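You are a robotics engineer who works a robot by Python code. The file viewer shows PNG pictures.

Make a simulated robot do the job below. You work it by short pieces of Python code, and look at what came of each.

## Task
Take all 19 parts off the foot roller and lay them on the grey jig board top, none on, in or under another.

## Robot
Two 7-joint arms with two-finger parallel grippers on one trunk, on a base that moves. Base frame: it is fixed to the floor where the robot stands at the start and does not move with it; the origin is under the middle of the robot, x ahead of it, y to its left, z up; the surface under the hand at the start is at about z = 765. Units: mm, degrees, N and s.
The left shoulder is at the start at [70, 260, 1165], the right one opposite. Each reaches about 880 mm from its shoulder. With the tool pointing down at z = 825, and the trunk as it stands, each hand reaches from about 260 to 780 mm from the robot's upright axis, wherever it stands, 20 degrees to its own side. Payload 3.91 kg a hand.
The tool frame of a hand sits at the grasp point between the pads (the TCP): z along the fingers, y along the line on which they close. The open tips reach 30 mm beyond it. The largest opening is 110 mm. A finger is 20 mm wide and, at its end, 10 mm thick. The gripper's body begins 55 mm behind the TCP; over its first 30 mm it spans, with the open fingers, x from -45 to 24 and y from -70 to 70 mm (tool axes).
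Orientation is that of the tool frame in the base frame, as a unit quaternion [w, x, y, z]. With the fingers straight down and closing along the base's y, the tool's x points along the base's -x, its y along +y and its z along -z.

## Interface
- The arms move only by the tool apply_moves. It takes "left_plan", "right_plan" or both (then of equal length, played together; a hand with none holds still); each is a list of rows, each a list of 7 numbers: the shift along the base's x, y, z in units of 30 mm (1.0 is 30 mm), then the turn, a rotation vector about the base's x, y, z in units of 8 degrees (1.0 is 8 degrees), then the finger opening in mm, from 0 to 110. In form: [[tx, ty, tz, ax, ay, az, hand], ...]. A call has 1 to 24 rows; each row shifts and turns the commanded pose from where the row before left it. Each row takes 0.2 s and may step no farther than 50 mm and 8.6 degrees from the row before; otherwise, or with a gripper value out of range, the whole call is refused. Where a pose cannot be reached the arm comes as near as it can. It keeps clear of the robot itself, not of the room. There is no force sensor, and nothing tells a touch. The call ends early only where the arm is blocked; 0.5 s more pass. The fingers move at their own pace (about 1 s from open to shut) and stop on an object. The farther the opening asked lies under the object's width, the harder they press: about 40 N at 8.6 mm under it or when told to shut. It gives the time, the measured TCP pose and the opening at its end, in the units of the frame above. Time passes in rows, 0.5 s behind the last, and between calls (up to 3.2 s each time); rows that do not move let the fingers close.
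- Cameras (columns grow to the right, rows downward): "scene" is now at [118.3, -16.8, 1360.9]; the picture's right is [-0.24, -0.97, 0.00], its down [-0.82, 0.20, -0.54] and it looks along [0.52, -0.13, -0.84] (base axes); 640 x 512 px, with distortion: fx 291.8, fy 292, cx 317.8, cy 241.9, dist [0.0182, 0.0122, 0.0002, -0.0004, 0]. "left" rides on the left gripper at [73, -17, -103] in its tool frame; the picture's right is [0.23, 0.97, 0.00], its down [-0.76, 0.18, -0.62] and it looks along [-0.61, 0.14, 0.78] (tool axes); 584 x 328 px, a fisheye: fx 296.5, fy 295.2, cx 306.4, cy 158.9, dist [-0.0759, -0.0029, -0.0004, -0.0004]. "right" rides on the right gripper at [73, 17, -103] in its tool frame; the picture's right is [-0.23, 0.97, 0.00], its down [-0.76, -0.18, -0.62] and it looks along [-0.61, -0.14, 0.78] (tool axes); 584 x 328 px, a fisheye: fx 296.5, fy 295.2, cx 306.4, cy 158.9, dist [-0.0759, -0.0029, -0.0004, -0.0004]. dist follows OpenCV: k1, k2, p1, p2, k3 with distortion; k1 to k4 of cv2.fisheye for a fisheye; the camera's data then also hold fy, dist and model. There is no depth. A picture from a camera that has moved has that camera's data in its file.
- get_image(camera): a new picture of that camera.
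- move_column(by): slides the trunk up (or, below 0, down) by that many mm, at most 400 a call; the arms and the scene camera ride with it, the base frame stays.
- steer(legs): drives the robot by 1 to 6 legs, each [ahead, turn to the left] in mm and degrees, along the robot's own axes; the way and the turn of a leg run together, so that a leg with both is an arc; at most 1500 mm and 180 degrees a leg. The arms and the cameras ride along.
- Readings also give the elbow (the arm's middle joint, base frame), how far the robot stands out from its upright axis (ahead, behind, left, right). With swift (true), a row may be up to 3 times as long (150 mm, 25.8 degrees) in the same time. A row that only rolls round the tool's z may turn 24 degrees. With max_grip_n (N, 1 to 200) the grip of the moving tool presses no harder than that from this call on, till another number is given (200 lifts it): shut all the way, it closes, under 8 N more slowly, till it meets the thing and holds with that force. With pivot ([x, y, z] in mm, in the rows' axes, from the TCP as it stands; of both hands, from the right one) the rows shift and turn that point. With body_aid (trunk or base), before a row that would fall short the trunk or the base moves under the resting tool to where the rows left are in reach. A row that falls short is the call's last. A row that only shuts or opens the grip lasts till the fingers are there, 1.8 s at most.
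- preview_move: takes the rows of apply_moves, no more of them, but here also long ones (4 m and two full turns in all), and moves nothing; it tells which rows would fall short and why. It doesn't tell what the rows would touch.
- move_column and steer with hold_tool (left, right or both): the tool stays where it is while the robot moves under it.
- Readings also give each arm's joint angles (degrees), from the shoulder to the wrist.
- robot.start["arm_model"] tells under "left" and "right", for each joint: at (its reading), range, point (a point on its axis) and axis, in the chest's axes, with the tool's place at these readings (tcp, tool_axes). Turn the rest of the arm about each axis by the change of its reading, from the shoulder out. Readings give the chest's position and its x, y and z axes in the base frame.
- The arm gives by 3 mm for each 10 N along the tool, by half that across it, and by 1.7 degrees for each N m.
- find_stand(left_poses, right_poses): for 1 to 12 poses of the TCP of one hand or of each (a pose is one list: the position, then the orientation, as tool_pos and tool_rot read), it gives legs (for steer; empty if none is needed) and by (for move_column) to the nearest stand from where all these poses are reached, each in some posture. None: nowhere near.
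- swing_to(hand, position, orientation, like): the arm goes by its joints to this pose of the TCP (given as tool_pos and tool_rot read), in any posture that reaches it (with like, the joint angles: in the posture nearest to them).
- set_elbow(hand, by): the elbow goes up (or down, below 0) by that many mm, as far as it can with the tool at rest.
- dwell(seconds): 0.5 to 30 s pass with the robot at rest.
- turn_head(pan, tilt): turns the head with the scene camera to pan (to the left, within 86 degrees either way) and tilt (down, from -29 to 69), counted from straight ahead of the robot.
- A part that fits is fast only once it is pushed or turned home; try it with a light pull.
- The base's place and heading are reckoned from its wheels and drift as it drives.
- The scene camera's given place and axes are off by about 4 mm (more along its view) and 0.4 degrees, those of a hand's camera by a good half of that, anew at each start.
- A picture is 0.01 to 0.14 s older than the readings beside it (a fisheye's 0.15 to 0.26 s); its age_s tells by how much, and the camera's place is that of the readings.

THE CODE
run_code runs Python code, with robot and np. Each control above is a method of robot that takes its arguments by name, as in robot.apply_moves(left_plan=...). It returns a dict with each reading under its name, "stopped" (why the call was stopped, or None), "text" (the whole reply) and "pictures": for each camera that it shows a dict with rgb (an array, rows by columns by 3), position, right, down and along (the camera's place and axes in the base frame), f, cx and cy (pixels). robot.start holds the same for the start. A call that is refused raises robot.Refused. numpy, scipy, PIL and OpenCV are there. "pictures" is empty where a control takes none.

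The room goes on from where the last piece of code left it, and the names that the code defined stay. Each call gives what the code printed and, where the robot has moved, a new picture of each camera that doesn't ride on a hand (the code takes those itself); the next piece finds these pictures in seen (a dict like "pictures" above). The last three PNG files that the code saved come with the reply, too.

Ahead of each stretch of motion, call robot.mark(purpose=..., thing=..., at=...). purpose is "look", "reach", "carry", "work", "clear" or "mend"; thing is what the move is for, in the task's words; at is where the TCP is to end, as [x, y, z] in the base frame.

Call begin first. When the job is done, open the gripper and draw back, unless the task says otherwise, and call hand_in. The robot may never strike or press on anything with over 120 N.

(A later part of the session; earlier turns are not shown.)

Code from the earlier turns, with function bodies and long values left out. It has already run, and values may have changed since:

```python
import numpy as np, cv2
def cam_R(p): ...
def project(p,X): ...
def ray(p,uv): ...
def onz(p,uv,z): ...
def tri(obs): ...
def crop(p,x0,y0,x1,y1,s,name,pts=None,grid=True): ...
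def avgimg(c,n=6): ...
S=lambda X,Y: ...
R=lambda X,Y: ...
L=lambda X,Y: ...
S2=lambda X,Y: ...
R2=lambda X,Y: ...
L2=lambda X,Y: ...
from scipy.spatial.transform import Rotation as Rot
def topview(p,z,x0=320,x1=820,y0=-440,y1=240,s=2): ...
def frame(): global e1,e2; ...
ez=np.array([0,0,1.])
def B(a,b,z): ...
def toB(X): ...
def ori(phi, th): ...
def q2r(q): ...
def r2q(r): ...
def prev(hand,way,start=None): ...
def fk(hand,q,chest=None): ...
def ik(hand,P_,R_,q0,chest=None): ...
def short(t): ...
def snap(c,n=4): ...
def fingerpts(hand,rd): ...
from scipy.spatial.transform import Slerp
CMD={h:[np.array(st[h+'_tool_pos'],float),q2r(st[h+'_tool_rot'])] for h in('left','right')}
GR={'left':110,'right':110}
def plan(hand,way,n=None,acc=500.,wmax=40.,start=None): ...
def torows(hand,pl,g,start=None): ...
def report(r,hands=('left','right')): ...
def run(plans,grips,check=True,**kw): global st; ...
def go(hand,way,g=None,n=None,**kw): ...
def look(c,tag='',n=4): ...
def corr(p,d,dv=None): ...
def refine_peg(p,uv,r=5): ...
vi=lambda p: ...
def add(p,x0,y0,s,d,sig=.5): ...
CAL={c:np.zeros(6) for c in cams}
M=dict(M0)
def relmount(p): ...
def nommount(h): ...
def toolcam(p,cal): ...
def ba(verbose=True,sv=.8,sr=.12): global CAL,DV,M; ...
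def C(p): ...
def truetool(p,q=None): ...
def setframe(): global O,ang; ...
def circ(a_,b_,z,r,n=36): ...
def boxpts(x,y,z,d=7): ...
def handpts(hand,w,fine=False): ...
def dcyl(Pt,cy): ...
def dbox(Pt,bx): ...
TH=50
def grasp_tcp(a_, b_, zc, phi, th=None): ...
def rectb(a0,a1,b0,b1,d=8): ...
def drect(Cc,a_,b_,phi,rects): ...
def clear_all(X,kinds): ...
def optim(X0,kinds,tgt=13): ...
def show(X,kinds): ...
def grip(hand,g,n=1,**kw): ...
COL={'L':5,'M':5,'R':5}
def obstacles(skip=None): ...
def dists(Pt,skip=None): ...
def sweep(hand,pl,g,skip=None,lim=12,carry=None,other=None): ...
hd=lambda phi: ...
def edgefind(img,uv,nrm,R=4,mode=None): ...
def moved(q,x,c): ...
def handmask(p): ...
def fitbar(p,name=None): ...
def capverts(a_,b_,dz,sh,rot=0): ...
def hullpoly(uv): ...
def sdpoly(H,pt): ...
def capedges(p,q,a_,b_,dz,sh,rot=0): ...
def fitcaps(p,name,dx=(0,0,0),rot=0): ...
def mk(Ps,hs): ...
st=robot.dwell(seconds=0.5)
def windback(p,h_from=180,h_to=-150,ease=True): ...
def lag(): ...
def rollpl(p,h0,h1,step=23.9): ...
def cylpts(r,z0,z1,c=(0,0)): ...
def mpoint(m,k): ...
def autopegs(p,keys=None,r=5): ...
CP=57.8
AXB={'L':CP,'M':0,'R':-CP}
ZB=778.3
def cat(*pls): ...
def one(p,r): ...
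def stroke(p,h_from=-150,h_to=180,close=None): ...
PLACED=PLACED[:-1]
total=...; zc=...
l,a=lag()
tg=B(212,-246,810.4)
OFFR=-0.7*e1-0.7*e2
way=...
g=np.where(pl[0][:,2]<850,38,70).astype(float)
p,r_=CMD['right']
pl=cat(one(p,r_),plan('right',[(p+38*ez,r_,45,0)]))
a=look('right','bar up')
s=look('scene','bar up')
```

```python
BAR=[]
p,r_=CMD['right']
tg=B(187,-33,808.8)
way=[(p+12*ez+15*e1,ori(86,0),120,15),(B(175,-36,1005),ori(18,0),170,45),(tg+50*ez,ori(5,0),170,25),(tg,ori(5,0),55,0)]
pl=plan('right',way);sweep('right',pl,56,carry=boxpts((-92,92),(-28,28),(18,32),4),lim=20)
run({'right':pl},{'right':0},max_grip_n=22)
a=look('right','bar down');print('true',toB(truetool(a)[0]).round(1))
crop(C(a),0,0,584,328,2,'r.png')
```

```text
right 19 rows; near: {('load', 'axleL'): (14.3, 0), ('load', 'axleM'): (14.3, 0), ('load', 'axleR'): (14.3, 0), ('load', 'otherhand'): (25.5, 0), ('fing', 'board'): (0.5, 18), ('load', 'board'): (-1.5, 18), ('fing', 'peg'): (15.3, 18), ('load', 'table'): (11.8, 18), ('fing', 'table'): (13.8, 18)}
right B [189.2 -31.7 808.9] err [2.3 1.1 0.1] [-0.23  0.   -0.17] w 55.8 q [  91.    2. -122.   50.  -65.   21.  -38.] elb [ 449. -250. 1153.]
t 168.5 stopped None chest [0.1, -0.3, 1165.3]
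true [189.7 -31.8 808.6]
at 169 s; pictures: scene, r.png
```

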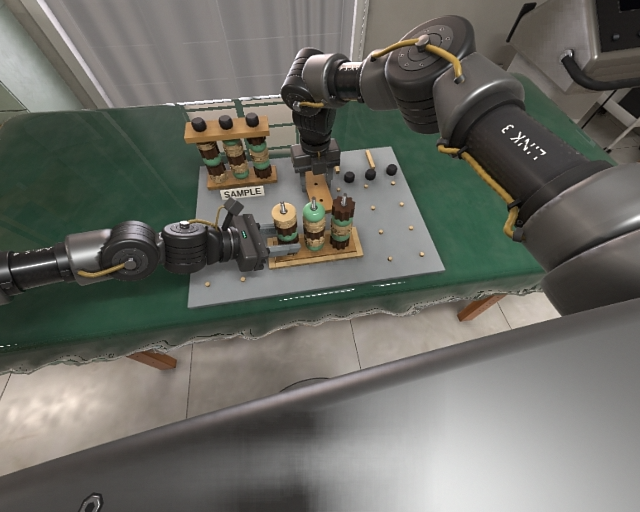

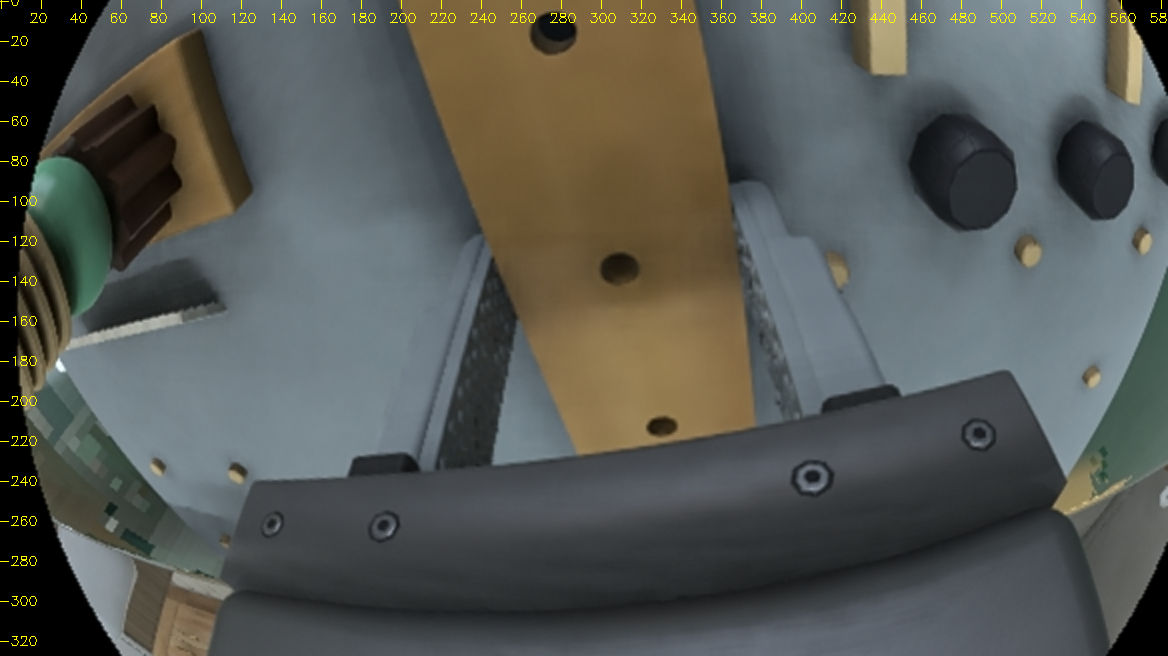

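```python
p,r_=CMD['right'];p=p-0.8*ez
robot.mark(purpose='clear',thing='top bar',at=[float(x) for x in p+30*ez])
run({'right':cat(one(p,r_),one(p,r_))},{'right':[0,66]},max_grip_n=22)
BAR=[(97,281,-68,4,ZB,ZB+14)]
way=[(p+40*ez,ori(7,0),110,12),(B(150,-30,985),ori(45,0),200,70),(B(0,0,1020)+OFFR,ori(88,0),190,22),(B(0,0,985)+OFFR,ori(90,0),80,0)]
pl=plan('right',way);g=np.where(np.arange(len(pl[0]))<4,66,58)
sweep('right',pl,g)
robot.mark(purpose='reach',thing='top roller of the middle axle',at=[float(x) for x in B(0,0,935)])
run({'right':pl},{'right':g})
a=look('right','M5 above');print('true',toB(truetool(a)[0]).round(1))
crop(C(a),220,0,400,230,5,'r.png',[B(0,b_,954) for b_ in(-CP,0,CP)]+circ(0,0,914.3,22)+circ(0,CP,928.3,22)+circ(0,-CP,928.3,22))
s=look('scene','bar laid');crop(C(s),200,130,420,280,6,'s.png')
```

```text
right B [188.8 -32.2 808.7] err [1.9 0.6 0.7] [-0.23  0.   -0.17] w 65.7 q [  91.    3. -122.   50.  -65.   21.  -37.] elb [ 450. -249. 1153.]
t 169.4 stopped None chest [-0.1, -0.3, 1165.3]
right 15 rows; near: {('fing', 'peg'): (11.4, 0), ('fing', 'board'): (4.5, 0), ('fing', 'bar'): (-5.1, 0)}
right B [-2.600e+00 -9.000e-01  9.848e+02] err [-1.9  0.  -0.2] [-0.08 -0.08 -0.25] w 57.8 q [ 118.   12. -113.  112.  -65.   19.  -76.] elb [ 406. -314. 1331.]
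t 172.8 stopped None chest [-0.3, -0.2, 1164.4]
true [-6.000e-01 -1.300e+00  9.837e+02]
at 173 s; pictures: scene, r.png, s.png
```

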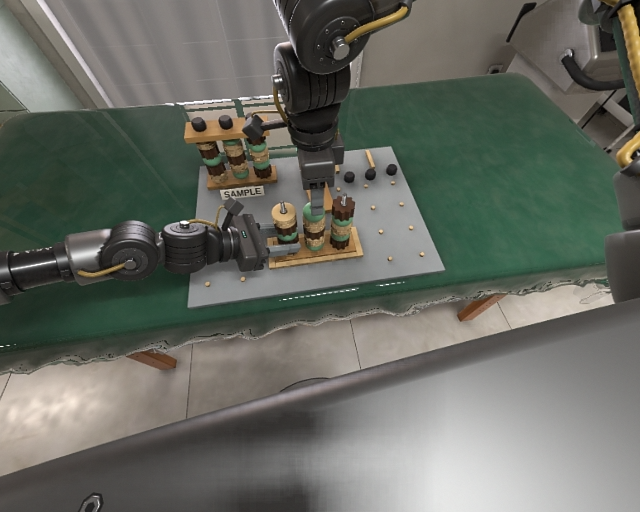

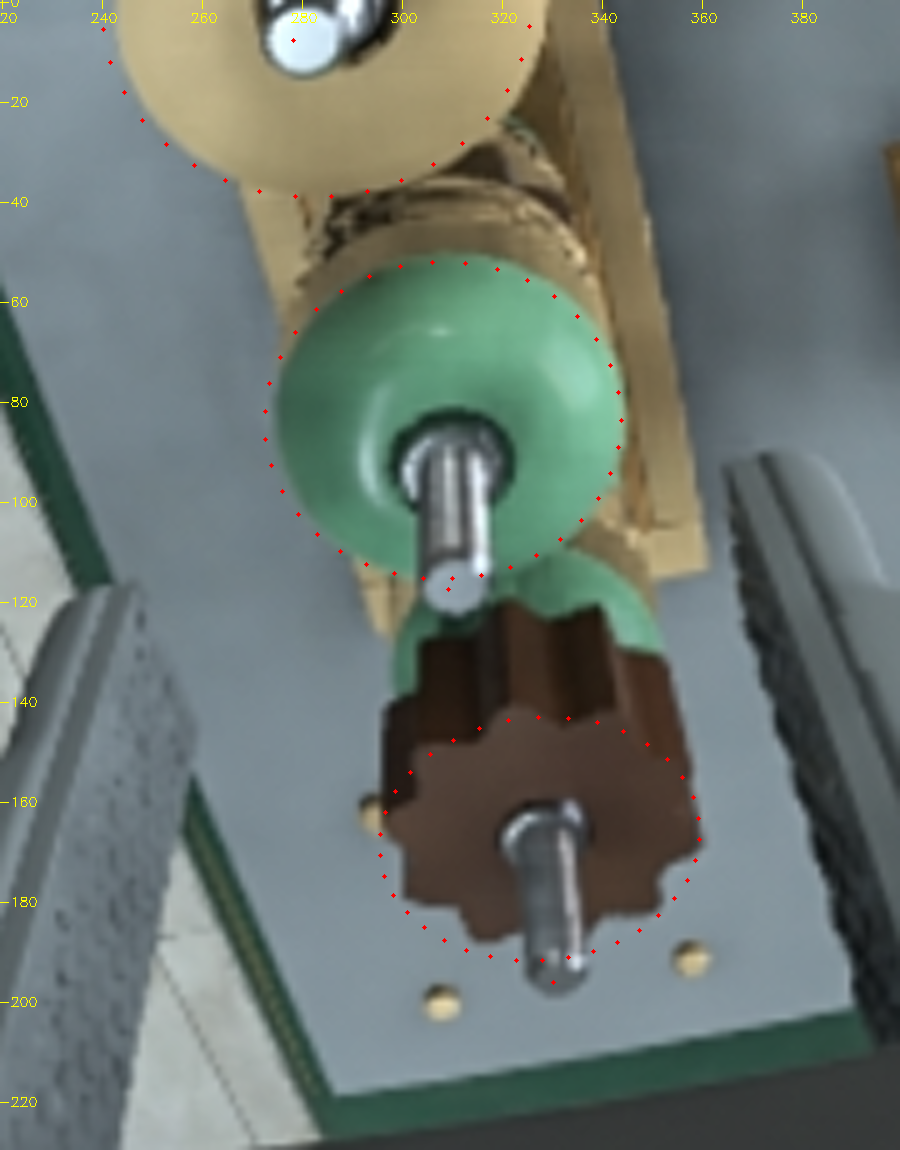

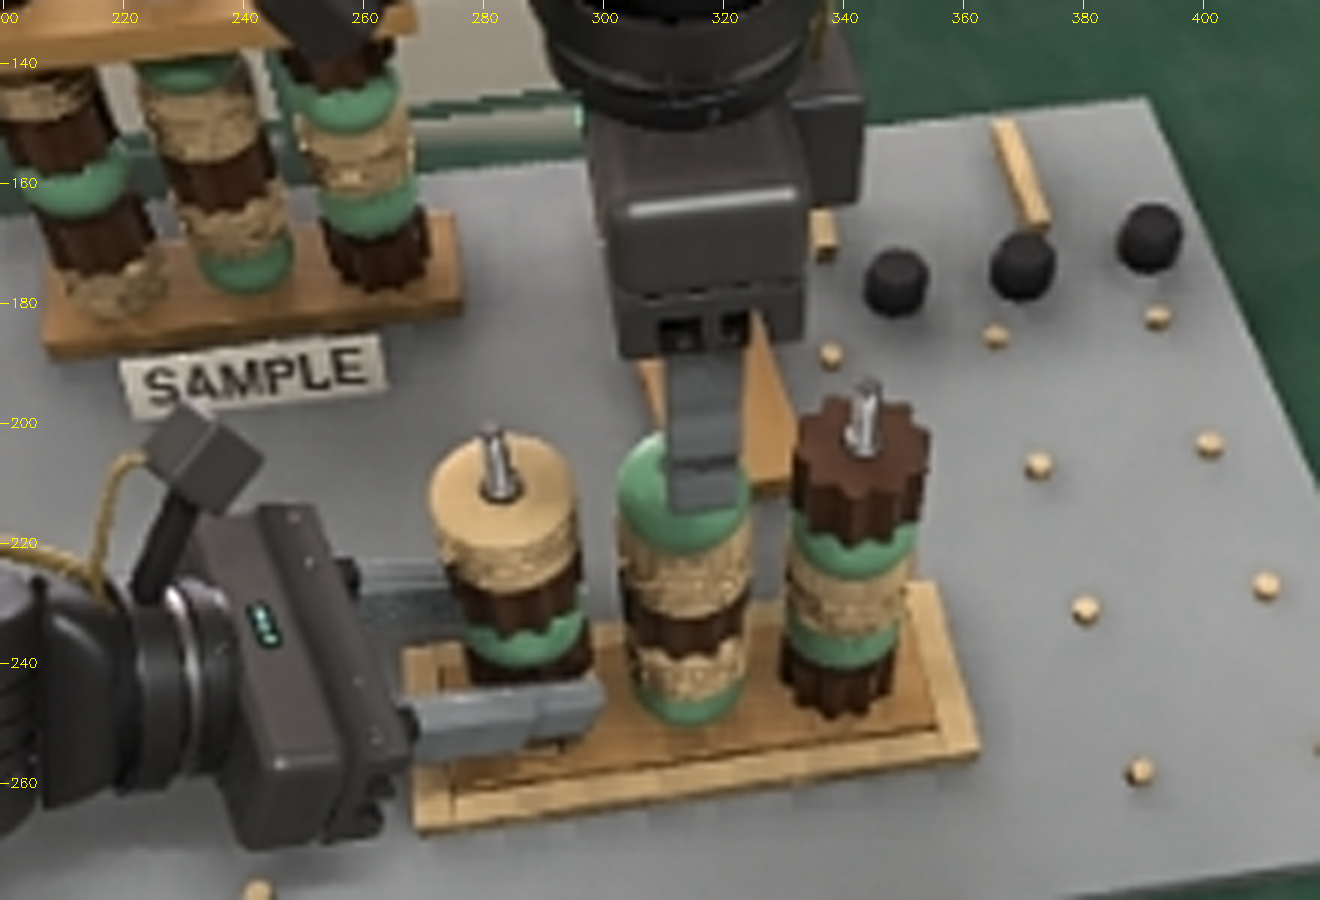

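```python
Z0=788.3;BAR=[(97,160,-68,-5,ZB,ZB+14),(160,220,-63,0,ZB,ZB+14),(220,283,-58,5,ZB,ZB+14)]
R90=ori(90,0);g0=B(0.3,0,935.3)
robot.mark(purpose='reach',thing='top roller of the middle axle',at=[float(x) for x in g0])
pl=plan('right',[(g0,R90,80,0)]);run({'right':pl},{'right':54})
a=look('right','M5 at',1);print('true',toB(truetool(a)[0]).round(1))
crop(C(a),200,30,420,230,4,'r.png',[B(0.5,0,954)]+circ(0.5,0,914.3,22))
COL['M']=4
tg=B(131,-121,812.6)
way=[(g0+78*ez,R90,75,12),(B(115,-105,1005),R90,190,60),(tg+45*ez,R90,190,25),(tg,R90,60,0)]
pl=cat(one(g0,R90),plan('right',way));sweep('right',pl,44,carry=cylpts(22,7,35))
robot.mark(purpose='carry',thing='top roller of the middle axle',at=[float(x) for x in tg])
run({'right':pl},{'right':0},max_grip_n=15);report(st,['left'])
a=look('right','M5 down',1);print('true',toB(truetool(a)[0]).round(1))
crop(C(a),150,0,470,230,3,'r2.png',circ(131,-121,ZB+14,22))
```

```text
right B [-4.000e-01 -4.000e-01  9.363e+02] err [-0.8 -0.3  1. ] [-0.17 -0.15 -0.25] w 53.9 q [ 113.   11. -116.  111.  -62.   14.  -76.] elb [ 423. -308. 1299.]
t 174.0 stopped None chest [-0.2, -0.2, 1164.1]
true [ 5.000e-01 -7.000e-01  9.359e+02]
right 18 rows; near: {('fing', 'colM'): (5.0, 0), ('load', 'colM'): (0.0, 0), ('load', 'board'): (-0.7, 17), ('fing', 'board'): (4.3, 17)}
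right B [ 130.4 -121.4  815.3] err [-0.6 -0.3  2.7] [-0.18 -0.48 -0.09] w 41.6 q [  96.   20. -125.   82.  -59.   10. -112.] elb [ 432. -369. 1196.]
t 179.5 stopped None chest [0.3, -0.1, 1170.6]
left B [ -3.5  69.3 841.8] err [-0.3  0.5  5.1] [-0.66 -0.13  0.03] w 44.6 q [  66.   32. -101.  107.   -7.   -6. -117.] elb [ 377.  430. 1025.]
t 179.5 stopped None chest [0.3, -0.1, 1170.6]
true [ 132.6 -120.2  814.4]
at 180 s; pictures: scene, r.png, r2.png
```

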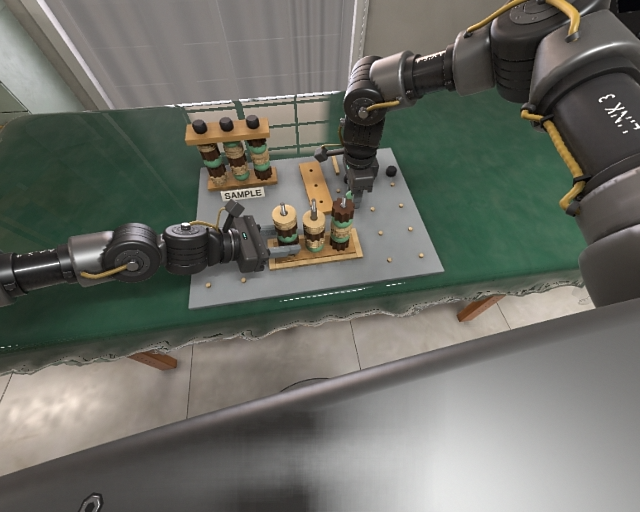

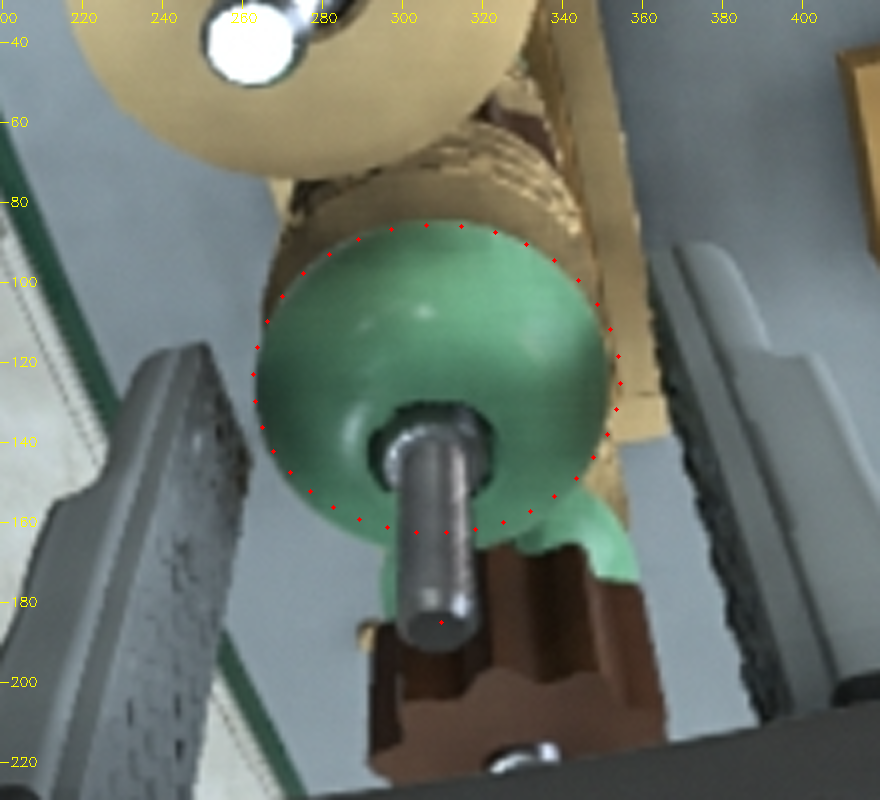

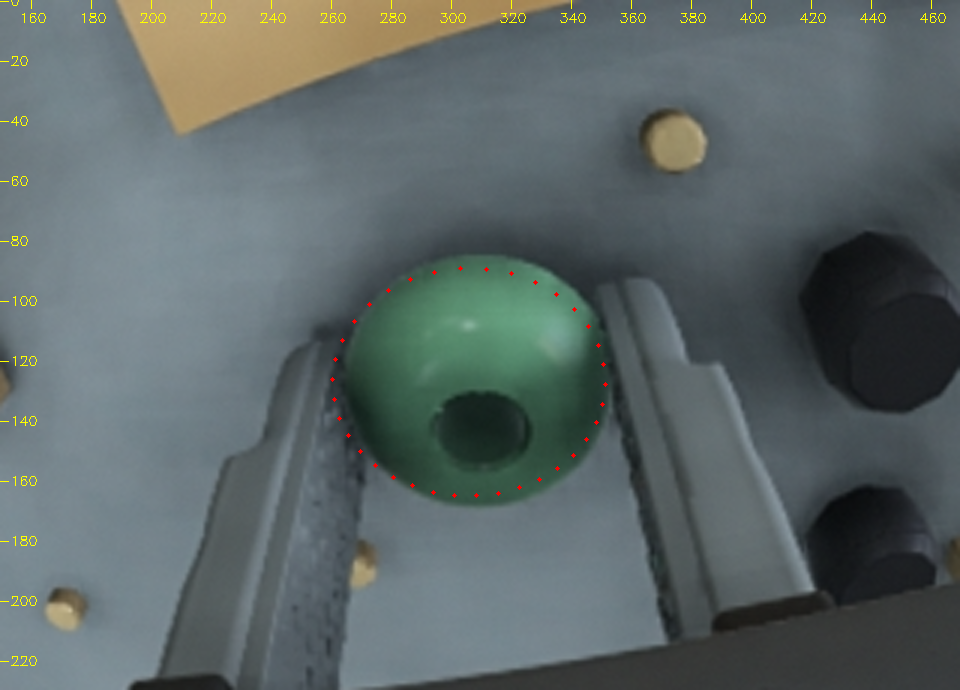

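```python
Z0=787.8;AXA={'L':0.5,'M':0.4,'R':0.2}
def grasp_tcp(a_,b_,zc,phi,th=None):
    th=TH if th is None else th;R_=ori(phi,th)
    return B(a_,b_,zc)+3*hd(phi)-10*ez-R_.apply([-10,0,30]),R_
LABEL=('label',183,220,96,216,ZB,ZB+25)
_obs=obstacles
def obstacles(skip=None):
    cy,bx=_obs(skip);return cy,bx+[LABEL]
def fit24(hand,way,extra=0,**kw):
    for f in(1,1.1,1.2,1.3,1.4):
        w=[(p,r,min(v*f,235),b) for p,r,v,b in way];pl=plan(hand,w,acc=500*f,wmax=42,**kw)
        if len(pl[0])+extra<=24: return pl
    raise RuntimeError('too long')
OFF={'left':np.zeros(3),'right':np.zeros(3)}
def release_pl(hand,w=53):
    p,r_=CMD[hand];return one(p+0.8*ez,r_),w
def approach(hand,col,phi,via=(),rel=True,back=30,up=40,dry=False,w=56,first=None):
    k=COL[col]-1;g,Rg=grasp_tcp(AXA[col],AXB[col],Z0+28*k+14,phi);g=g+OFF[hand]
    p,r_=CMD[hand];zt=r_.apply([0,0,1]);h=zt*[1,1,0]
    way=[(p+(42*ez-18*h if first is None else first),r_,130,18)]+list(via)+[(g-back*hd(phi)+up*ez,Rg,190,22),(g,Rg,70,0)]
    pl=fit24(hand,way,1);gr=np.r_[[53]*2,[w]*(len(pl[0])-2)]
    if rel: pl=cat(one(p,r_),pl);gr=np.r_[53,gr]
    best=sweep(hand,pl,gr)
    bad={k_:v for k_,v in best.items() if v[0]<2.5 and v[1]>0}
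    print(robot.preview_move(**{hand+'_plan':torows(hand,pl,gr)})['text'])
    if dry: return pl,gr
    if bad: raise RuntimeError(str(bad))
    name={'L':'left','M':'middle','R':'right'}[col]
    if rel:
        pass
    robot.mark(purpose='reach',thing=f'roller {k+1} from the bottom on the {name} axle',at=[float(x) for x in g])
    run({hand:pl},{hand:gr},check=False,max_grip_n=15)
    a=look(hand,f'{col}{k+1} at',2);t=truetool(a)[0];print('true-target',toB(t).round(1),(t-(g-OFF[hand])).round(1))
    z=Z0+28*k
    crop(C(a),190,0,430,230,4,hand[0]+'.png',[B(AXA[col],AXB[col],954),B(AXA[col],AXB[col],928)]+circ(AXA[col],AXB[col],z+28,22)+circ(AXA[col],AXB[col],z+28,6.5,12))
    return a
PLACED.append(('M5',132,-121,21,28))
pl,gr=approach('right','R',75,via=[(B(95,-140,905),ori(83,22),190,45)],back=45,up=22,dry=True,first=45*ez)
```

```text
right 13 rows; near: {('fing', 'M5'): (4.2, 2), ('fing', 'board'): (4.3, 0), ('fing', 'colR'): (5.8, 11)}
every row is in reach
at 180 s; pictures: scene
```

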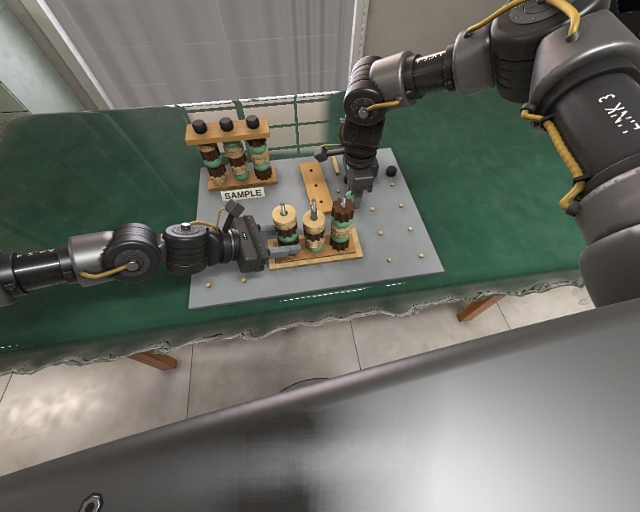

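```python
def release(hand,thing,w=53):
    p,r_=CMD[hand];robot.mark(purpose='clear',thing=thing,at=[float(x) for x in p])
    run({hand:one(p,r_)},{hand:w},check=False,max_grip_n=15)
release('right','top roller of the middle axle',52)
a=approach('right','R',75,via=[(B(90,-150,905),ori(83,22),190,45)],back=56,up=22,first=45*ez,rel=False)
```

```text
right B [ 129.  -120.3  813.6] err [-1.9  0.9  1. ] [-0.18 -0.48 -0.09] w 52.4 q [  96.   20. -125.   82.  -59.   10. -112.] elb [ 432. -370. 1193.]
t 180.3 stopped None chest [0.4, -0.1, 1170.5]
right 13 rows; near: {('fing', 'M5'): (4.3, 1), ('fing', 'board'): (9.0, 0), ('fing', 'colR'): (5.8, 11)}
every row is in reach
right B [ -2.6 -70.5 931.5] err [0.7 0.3 0.8] [-0.19 -0.01 -0.17] w 56.4 q [  90.   58. -107.  129.  -26.   -7.  -98.] elb [ 300. -564. 1162.]
t 183.3 stopped None chest [-0.5, 2.0, 1170.4]
true-target [-3.000e-01 -7.060e+01  9.305e+02] [ 3.   0.1 -0.2]
at 183 s; pictures: scene, r.png
```

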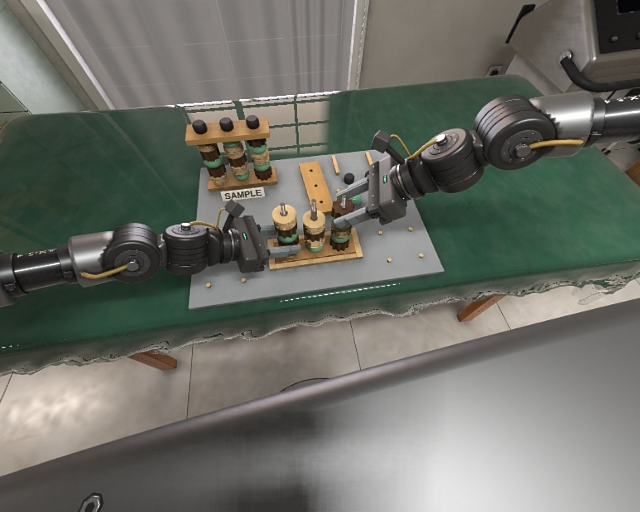

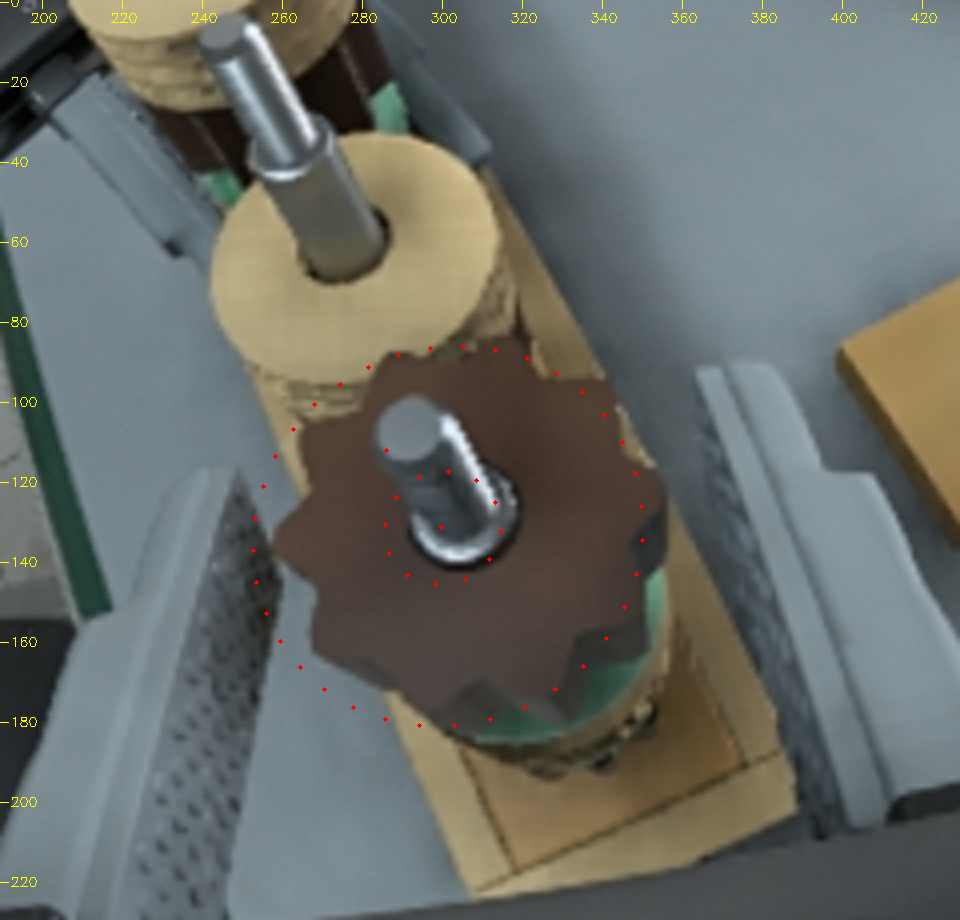

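```python
def camat(p,pos,rot):
    tc=toolcam(p,CAL[p['cam']]);q=dict(p);q['position']=pos+rot.apply(tc['position']);q['right'],q['down'],q['along']=rot.apply(cam_R(tc));return q
def studoff(p,uv,col,z=954):
    h=p['cam'];q=camat(p,*CMD[h]);X=onz(q,uv,z)[0];d=X-B(AXA[col],AXB[col],z);y=CMD[h][1].apply([0,1,0])
    print('seen minus model: along closing (tool y) %.2f, forward %.2f'%(d@y,d@np.cross(ez,y)),'B',toB(X).round(1));return d@y
studoff(a,(291.5,106.5),'R');studoff(a,(190+226/4-.5,40/4-.5),'M');studoff(a,(190+465/4-.5,515/4-.5),'R',928)
```

```text
seen minus model: along closing (tool y) -0.56, forward 0.60 B [-2.00e-01 -5.71e+01  9.54e+02]
seen minus model: along closing (tool y) -0.38, forward -1.33 B [-3.00e-01 -1.20e+00  9.54e+02]
seen minus model: along closing (tool y) -0.10, forward -0.14 B [ 1.00e-01 -5.79e+01  9.28e+02]
at 183 s; pictures: none, as the robot has not moved
```

```python
NAME={'L':'left','M':'middle','R':'right'}
def take(hand,col,place,dry=False,force=15,vl=95,via=None,press=0.8):
    k=COL[col]-1;g,Rg=CMD[hand];a_,b_,phi=place
    tg,Rt=grasp_tcp(a_,b_,ZB+14-press,phi);tg=tg+OFF[hand]
    top=g.copy();top[2]=1007
    if via is None:
        v=top+0.8*(tg-top);v[2]=985;via=[(v,Slerp([0,1],Rot.concatenate([Rg,Rt]))(.8),190,70)]
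    way=[(top,Rg,vl,14)]+via+[(tg+55*ez,Rt,190,28),(tg,Rt,65,0)]
    pl=cat(one(g,Rg),fit24(hand,way,1))
    load=Rg.inv().apply(cylpts(22,Z0+28*k,Z0+28*k+28,B(AXA[col],AXB[col],0))+OFF[hand]-g)
    COL[col]-=1
    best=sweep(hand,pl,53,carry=load,lim=10)
    bad={k_:v for k_,v in best.items() if v[0]<2.5 and v[1]>0 and k_!=('load','board') and k_!=('load','axle'+col)}
    t=robot.preview_move(**{hand+'_plan':torows(hand,pl,0)})['text']
    if dry or bad or 'every row' not in t:
        COL[col]+=1;print(t)
        if dry: return pl
        raise RuntimeError(str(bad))
    thing=f'roller {k+1} from the bottom of the {NAME[col]} axle'
    robot.mark(purpose='carry',thing=thing,at=[float(x) for x in tg])
    run({hand:pl},{hand:0},check=False,max_grip_n=force)
    a=look(hand,f'{col}{k+1} down',1)
    crop(camat(a,*CMD[hand]),150,0,470,230,3,'d.png',circ(a_,b_,ZB+28,22)+circ(a_,b_,ZB+28,6.5,12))
    w=st[hand+'_gripper_width']
    if not 39<w<46.5: raise RuntimeError('width %s'%w)
    PLACED.append((f'{col}{k+1}',a_,b_,22,28));return thing
def approach(hand,col,phi,via=(),back=50,up=25,dry=False,w=56,first=None):
    k=COL[col]-1;g,Rg=grasp_tcp(AXA[col],AXB[col],Z0+28*k+14,phi);g=g+OFF[hand]
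    p,r_=CMD[hand];h=r_.apply([0,0,1])*[1,1,0]
    way=[(p+(48*ez-16*h if first is None else first),r_,130,20)]+list(via)+[(g-back*hd(phi)+up*ez,Rg,180,22),(g,Rg,65,0)]
    pl=fit24(hand,way);gr=np.r_[[min(GR[hand],w) if GR[hand]>0 else 53]*2,[w]*(len(pl[0])-2)]
    best=sweep(hand,pl,gr,lim=10)
    bad={k_:v for k_,v in best.items() if v[0]<2.5 and v[1]>0}
    t=robot.preview_move(**{hand+'_plan':torows(hand,pl,gr)})['text']
    if dry: print(t);return pl,gr
    if bad or 'every row' not in t: raise RuntimeError(str(bad)+t)
    robot.mark(purpose='reach',thing=f'roller {k+1} from the bottom of the {NAME[col]} axle',at=[float(x) for x in g])
    run({hand:pl},{hand:gr},check=False,max_grip_n=15)
    a=look(hand,f'{col}{k+1} at',2);z=Z0+28*k
    crop(camat(a,*CMD[hand]),190,0,430,230,4,hand[0]+'.png',[B(AXA[col],AXB[col],954),B(AXA[col],AXB[col],928)]+circ(AXA[col],AXB[col],z+28,22)+circ(AXA[col],AXB[col],z+28,6.5,12))
    return a
th=take('right','R',(130,-205,80))
release('right',th)
a=approach('right','R',75)
```

```text
right 17 rows; near: {('fing', 'colR'): (6.0, 0), ('load', 'colR'): (0.0, 0), ('load', 'board'): (-0.8, 16), ('fing', 'board'): (3.2, 16)}
right B [ 126.7 -217.8  809.2] err [-0.9  0.6  0.8] [-0.07 -0.16 -0.23] w 45.1 q [  79.   55. -112.   82.  -20.   32. -126.] elb [ 302. -555. 1114.]
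t 188.7 stopped None chest [0.4, -0.2, 1168.3]
right B [ 126.4 -217.7  808. ] err [-1.2  0.7 -0.4] [ 0.03 -0.21 -0.34] w 53.1 q [  79.   55. -112.   82.  -20.   32. -126.] elb [ 302. -555. 1114.]
t 189.2 stopped None chest [0.5, -0.3, 1168.2]
right 12 rows; near: {('fing', 'R5'): (4.4, 1), ('fing', 'board'): (7.8, 0), ('fing', 'colR'): (5.8, 10)}
right B [ -3.8 -73.2 902.5] err [-0.7 -2.2 -0.2] [-0.17 -0.13 -0.11] w 56.2 q [  87.   57. -110.  127.  -22.   -8. -102.] elb [ 302. -562. 1147.]
t 192.1 stopped None chest [-0.5, 0.3, 1170.5]
at 192 s; pictures: scene, d.png, r.png
```

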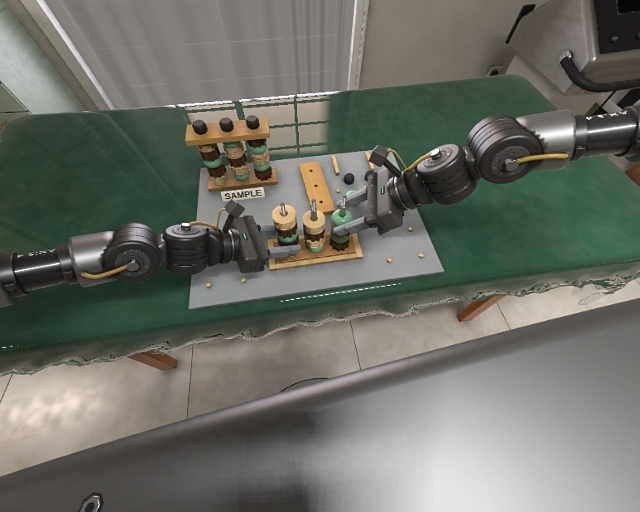

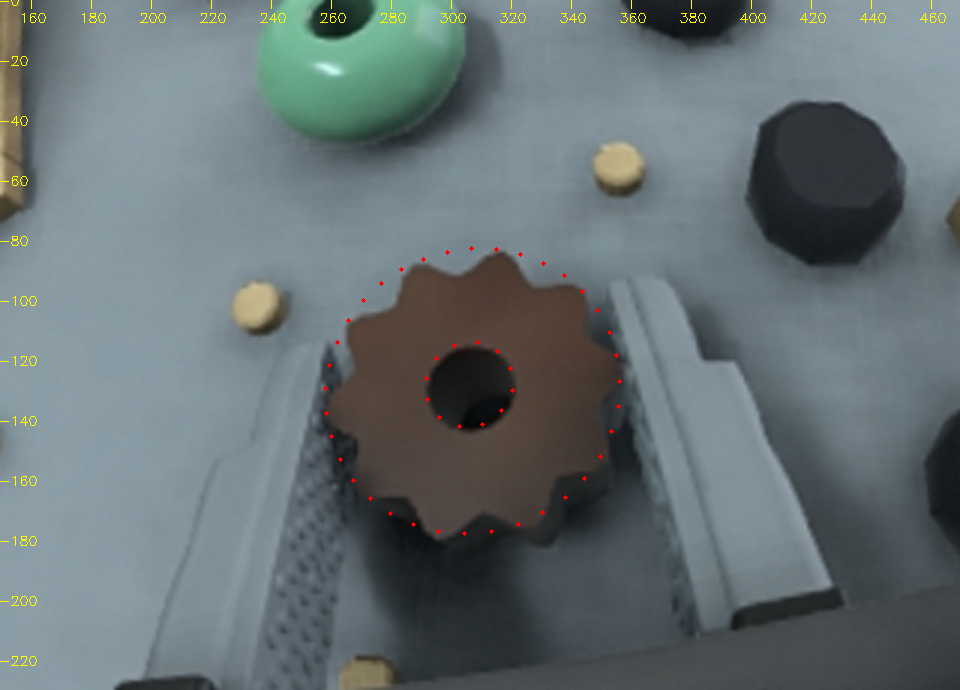

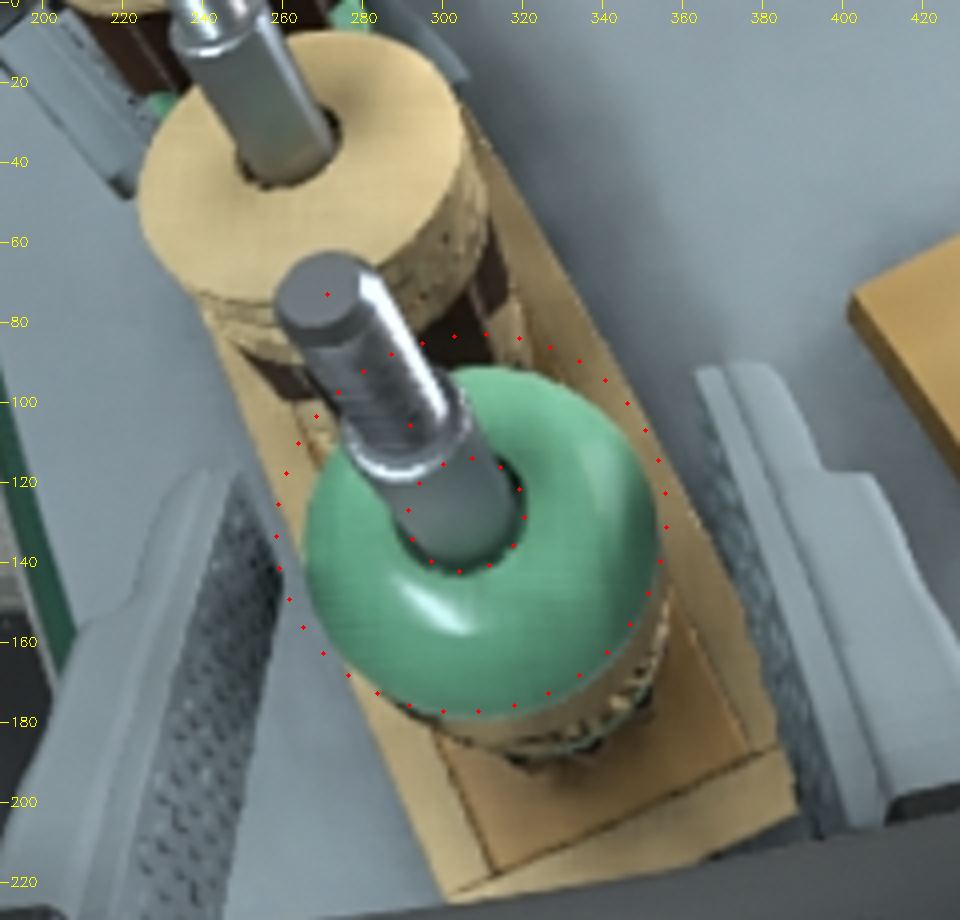

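```python
th=take('right','R',(58,-142,79))
release('right',th)
a=approach('right','R',75,back=42,up=25)
```

```text
right 16 rows; near: {('fing', 'colR'): (6.0, 0), ('load', 'colR'): (0.0, 0), ('load', 'board'): (-0.8, 15), ('fing', 'board'): (3.2, 15), ('fing', 'peg'): (8.8, 15)}
right B [  54.2 -156.4  808.3] err [-1.3 -1.  -0.1] [ 0.14 -0.14 -0.31] w 43.7 q [  77.   58. -113.  102.  -16.   14. -122.] elb [ 288. -563. 1113.]
t 197.1 stopped None chest [-0.6, -0.8, 1173.2]
right B [  54.  -156.5  808.5] err [-1.5 -1.1  0.1] [ 0.04 -0.09 -0.2 ] w 53.2 q [  77.   58. -113.  102.  -16.   14. -122.] elb [ 286. -566. 1112.]
t 197.6 stopped None chest [-0.6, -0.8, 1173.2]
right 9 rows; near: {('fing', 'R4'): (4.5, 1), ('fing', 'board'): (7.5, 0), ('fing', 'colR'): (5.8, 7)}
right B [ -4.6 -70.8 875.3] err [-1.3  0.2  0.6] [-0.2  -0.09 -0.38] w 56.2 q [  83.   56. -110.  125.  -20.   -9. -106.] elb [ 301. -562. 1128.]
t 199.9 stopped None chest [-0.4, 0.6, 1166.0]
at 200 s; pictures: scene, d.png, r.png
```

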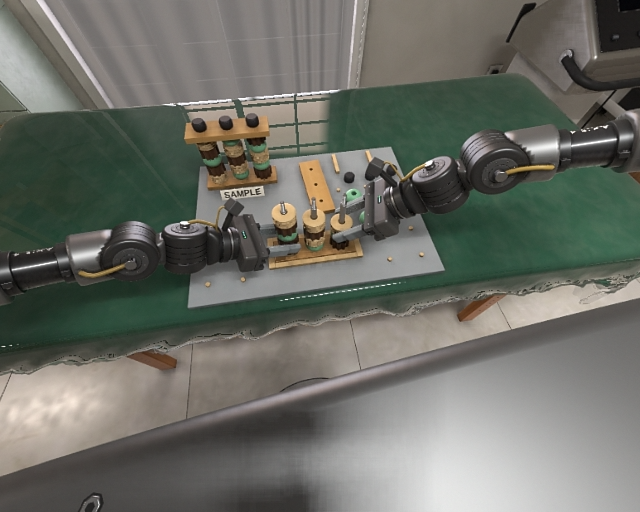

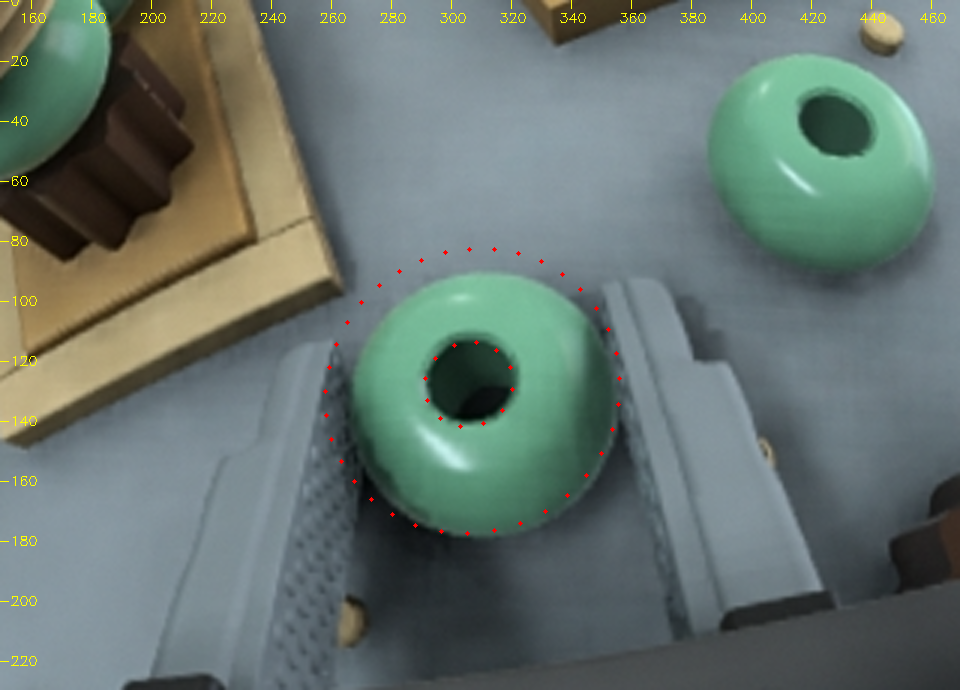

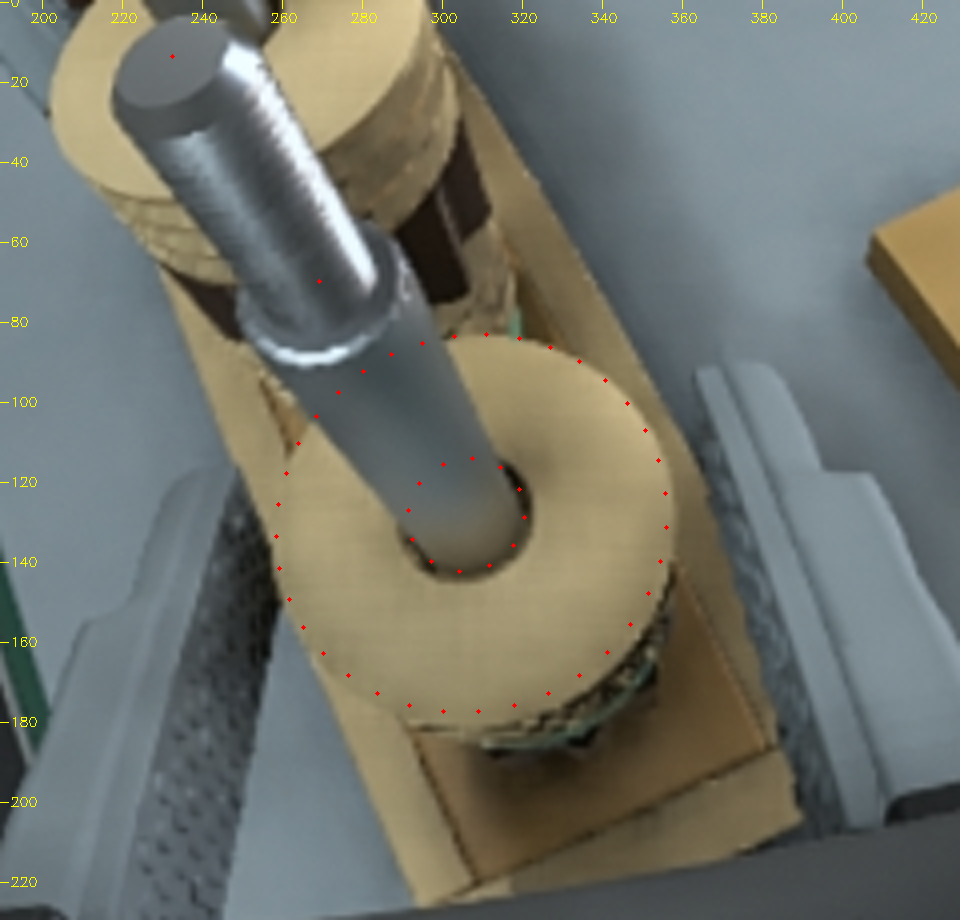

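```python
th=take('right','R',(57,-204,75))
release('right',th,54)
a=approach('right','R',75,back=42,up=28)
```

```text
right 19 rows; near: {('fing', 'colR'): (6.0, 0), ('load', 'colR'): (0.0, 0), ('load', 'board'): (-0.8, 18), ('fing', 'board'): (3.2, 18)}
right B [  53.4 -217.8  808.1] err [-0.2 -0.7 -0.3] [-0.15 -0.24 -0.26] w 45.1 q [  78.   65. -114.  102.  -16.   18. -123.] elb [ 246. -589. 1117.]
t 205.8 stopped None chest [0.0, -1.1, 1166.7]
right B [  52.9 -217.7  808.4] err [-0.7 -0.6 -0. ] [-0.24 -0.3  -0.3 ] w 54.3 q [  78.   65. -114.  102.  -16.   18. -123.] elb [ 246. -589. 1117.]
t 206.6 stopped None chest [0.0, -1.1, 1166.7]
right 10 rows; near: {('fing', 'R3'): (4.9, 1), ('fing', 'board'): (7.8, 0), ('fing', 'colR'): (5.8, 8)}
right B [ -3.8 -68.3 847. ] err [-0.3  2.6  0.3] [-0.08 -0.   -0.42] w 56.1 q [  79.   55. -111.  122.  -17.   -9. -110.] elb [ 305. -553. 1111.]
t 209.0 stopped None chest [-0.9, 0.7, 1167.4]
at 209 s; pictures: scene, d.png, r.png
```

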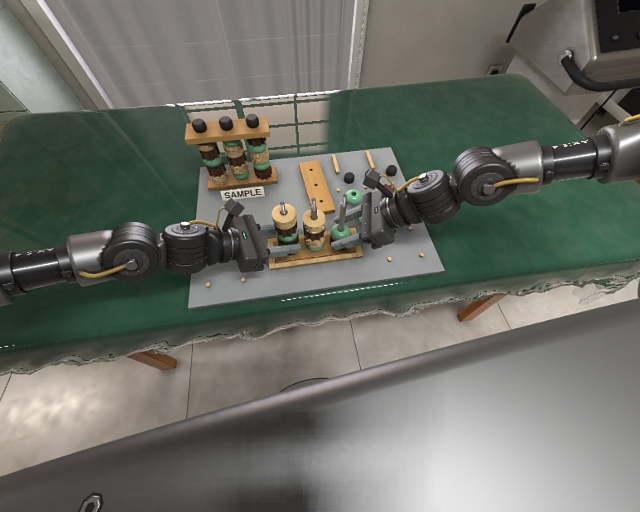

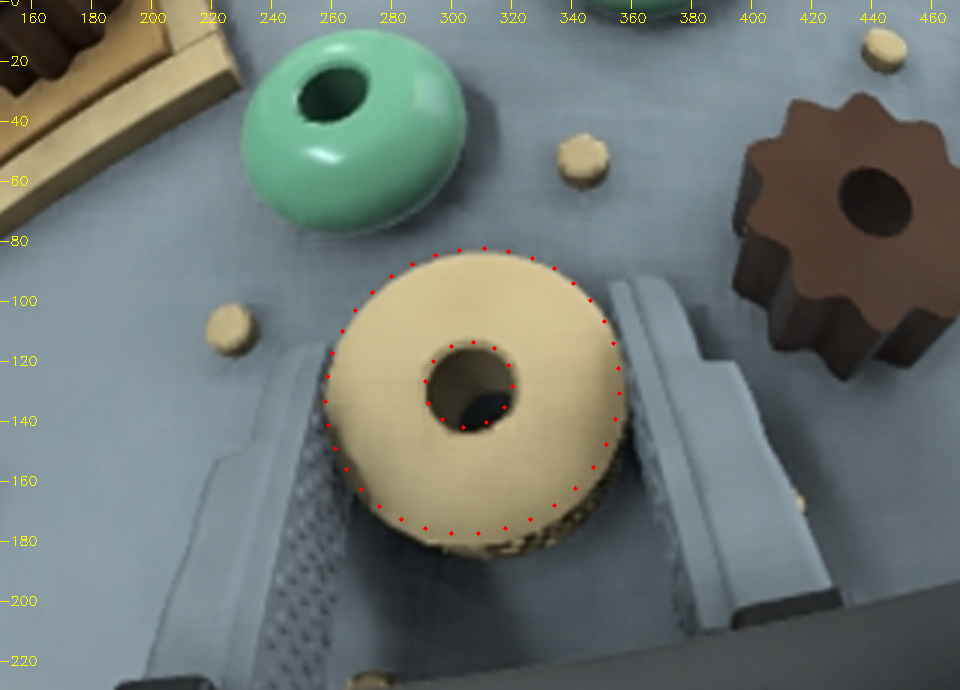

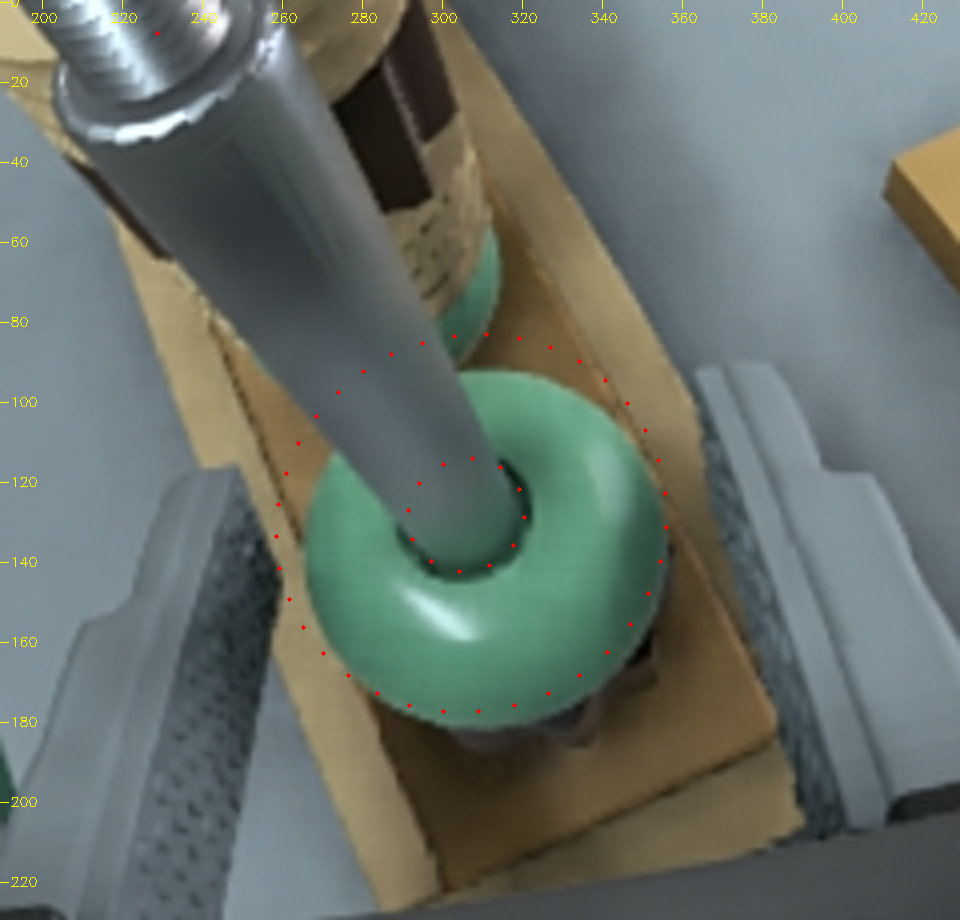

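```python
th=take('right','R',(-17,-203,75))
release('right',th,53)
a=approach('right','R',75,back=28,up=36)
```

```text
right 20 rows; near: {('fing', 'colR'): (6.0, 0), ('load', 'colR'): (0.0, 0), ('load', 'board'): (-0.8, 19), ('fing', 'board'): (3.2, 19)}
right B [ -21.4 -216.6  807.2] err [-0.9 -0.5 -1.2] [-0.17 -0.13 -0.11] w 43.2 q [  81.   72. -121.  115.  -13.   10. -125.] elb [ 203. -615. 1122.]
t 214.4 stopped None chest [-0.8, -1.0, 1163.1]
right B [ -20.4 -215.9  807.9] err [ 0.2  0.1 -0.5] [-0.13 -0.1  -0.19] w 53.1 q [  81.   72. -121.  115.  -13.   11. -125.] elb [ 203. -615. 1122.]
t 215.2 stopped None chest [-0.9, -0.9, 1163.1]
right 10 rows; near: {('fing', 'R2'): (4.5, 1), ('fing', 'board'): (7.3, 0), ('fing', 'colR'): (5.8, 8), ('fing', 'nest'): (4.0, 9)}
right B [ -6.  -71.1 820.5] err [-2.7  0.1  1.8] [-0.07 -0.18 -0.22] w 56.1 q [  78.   54. -116.  120.  -11.   -9. -112.] elb [ 311. -548. 1100.]
t 217.9 stopped None chest [-0.7, 0.0, 1164.9]
at 218 s; pictures: scene, d.png, r.png
```

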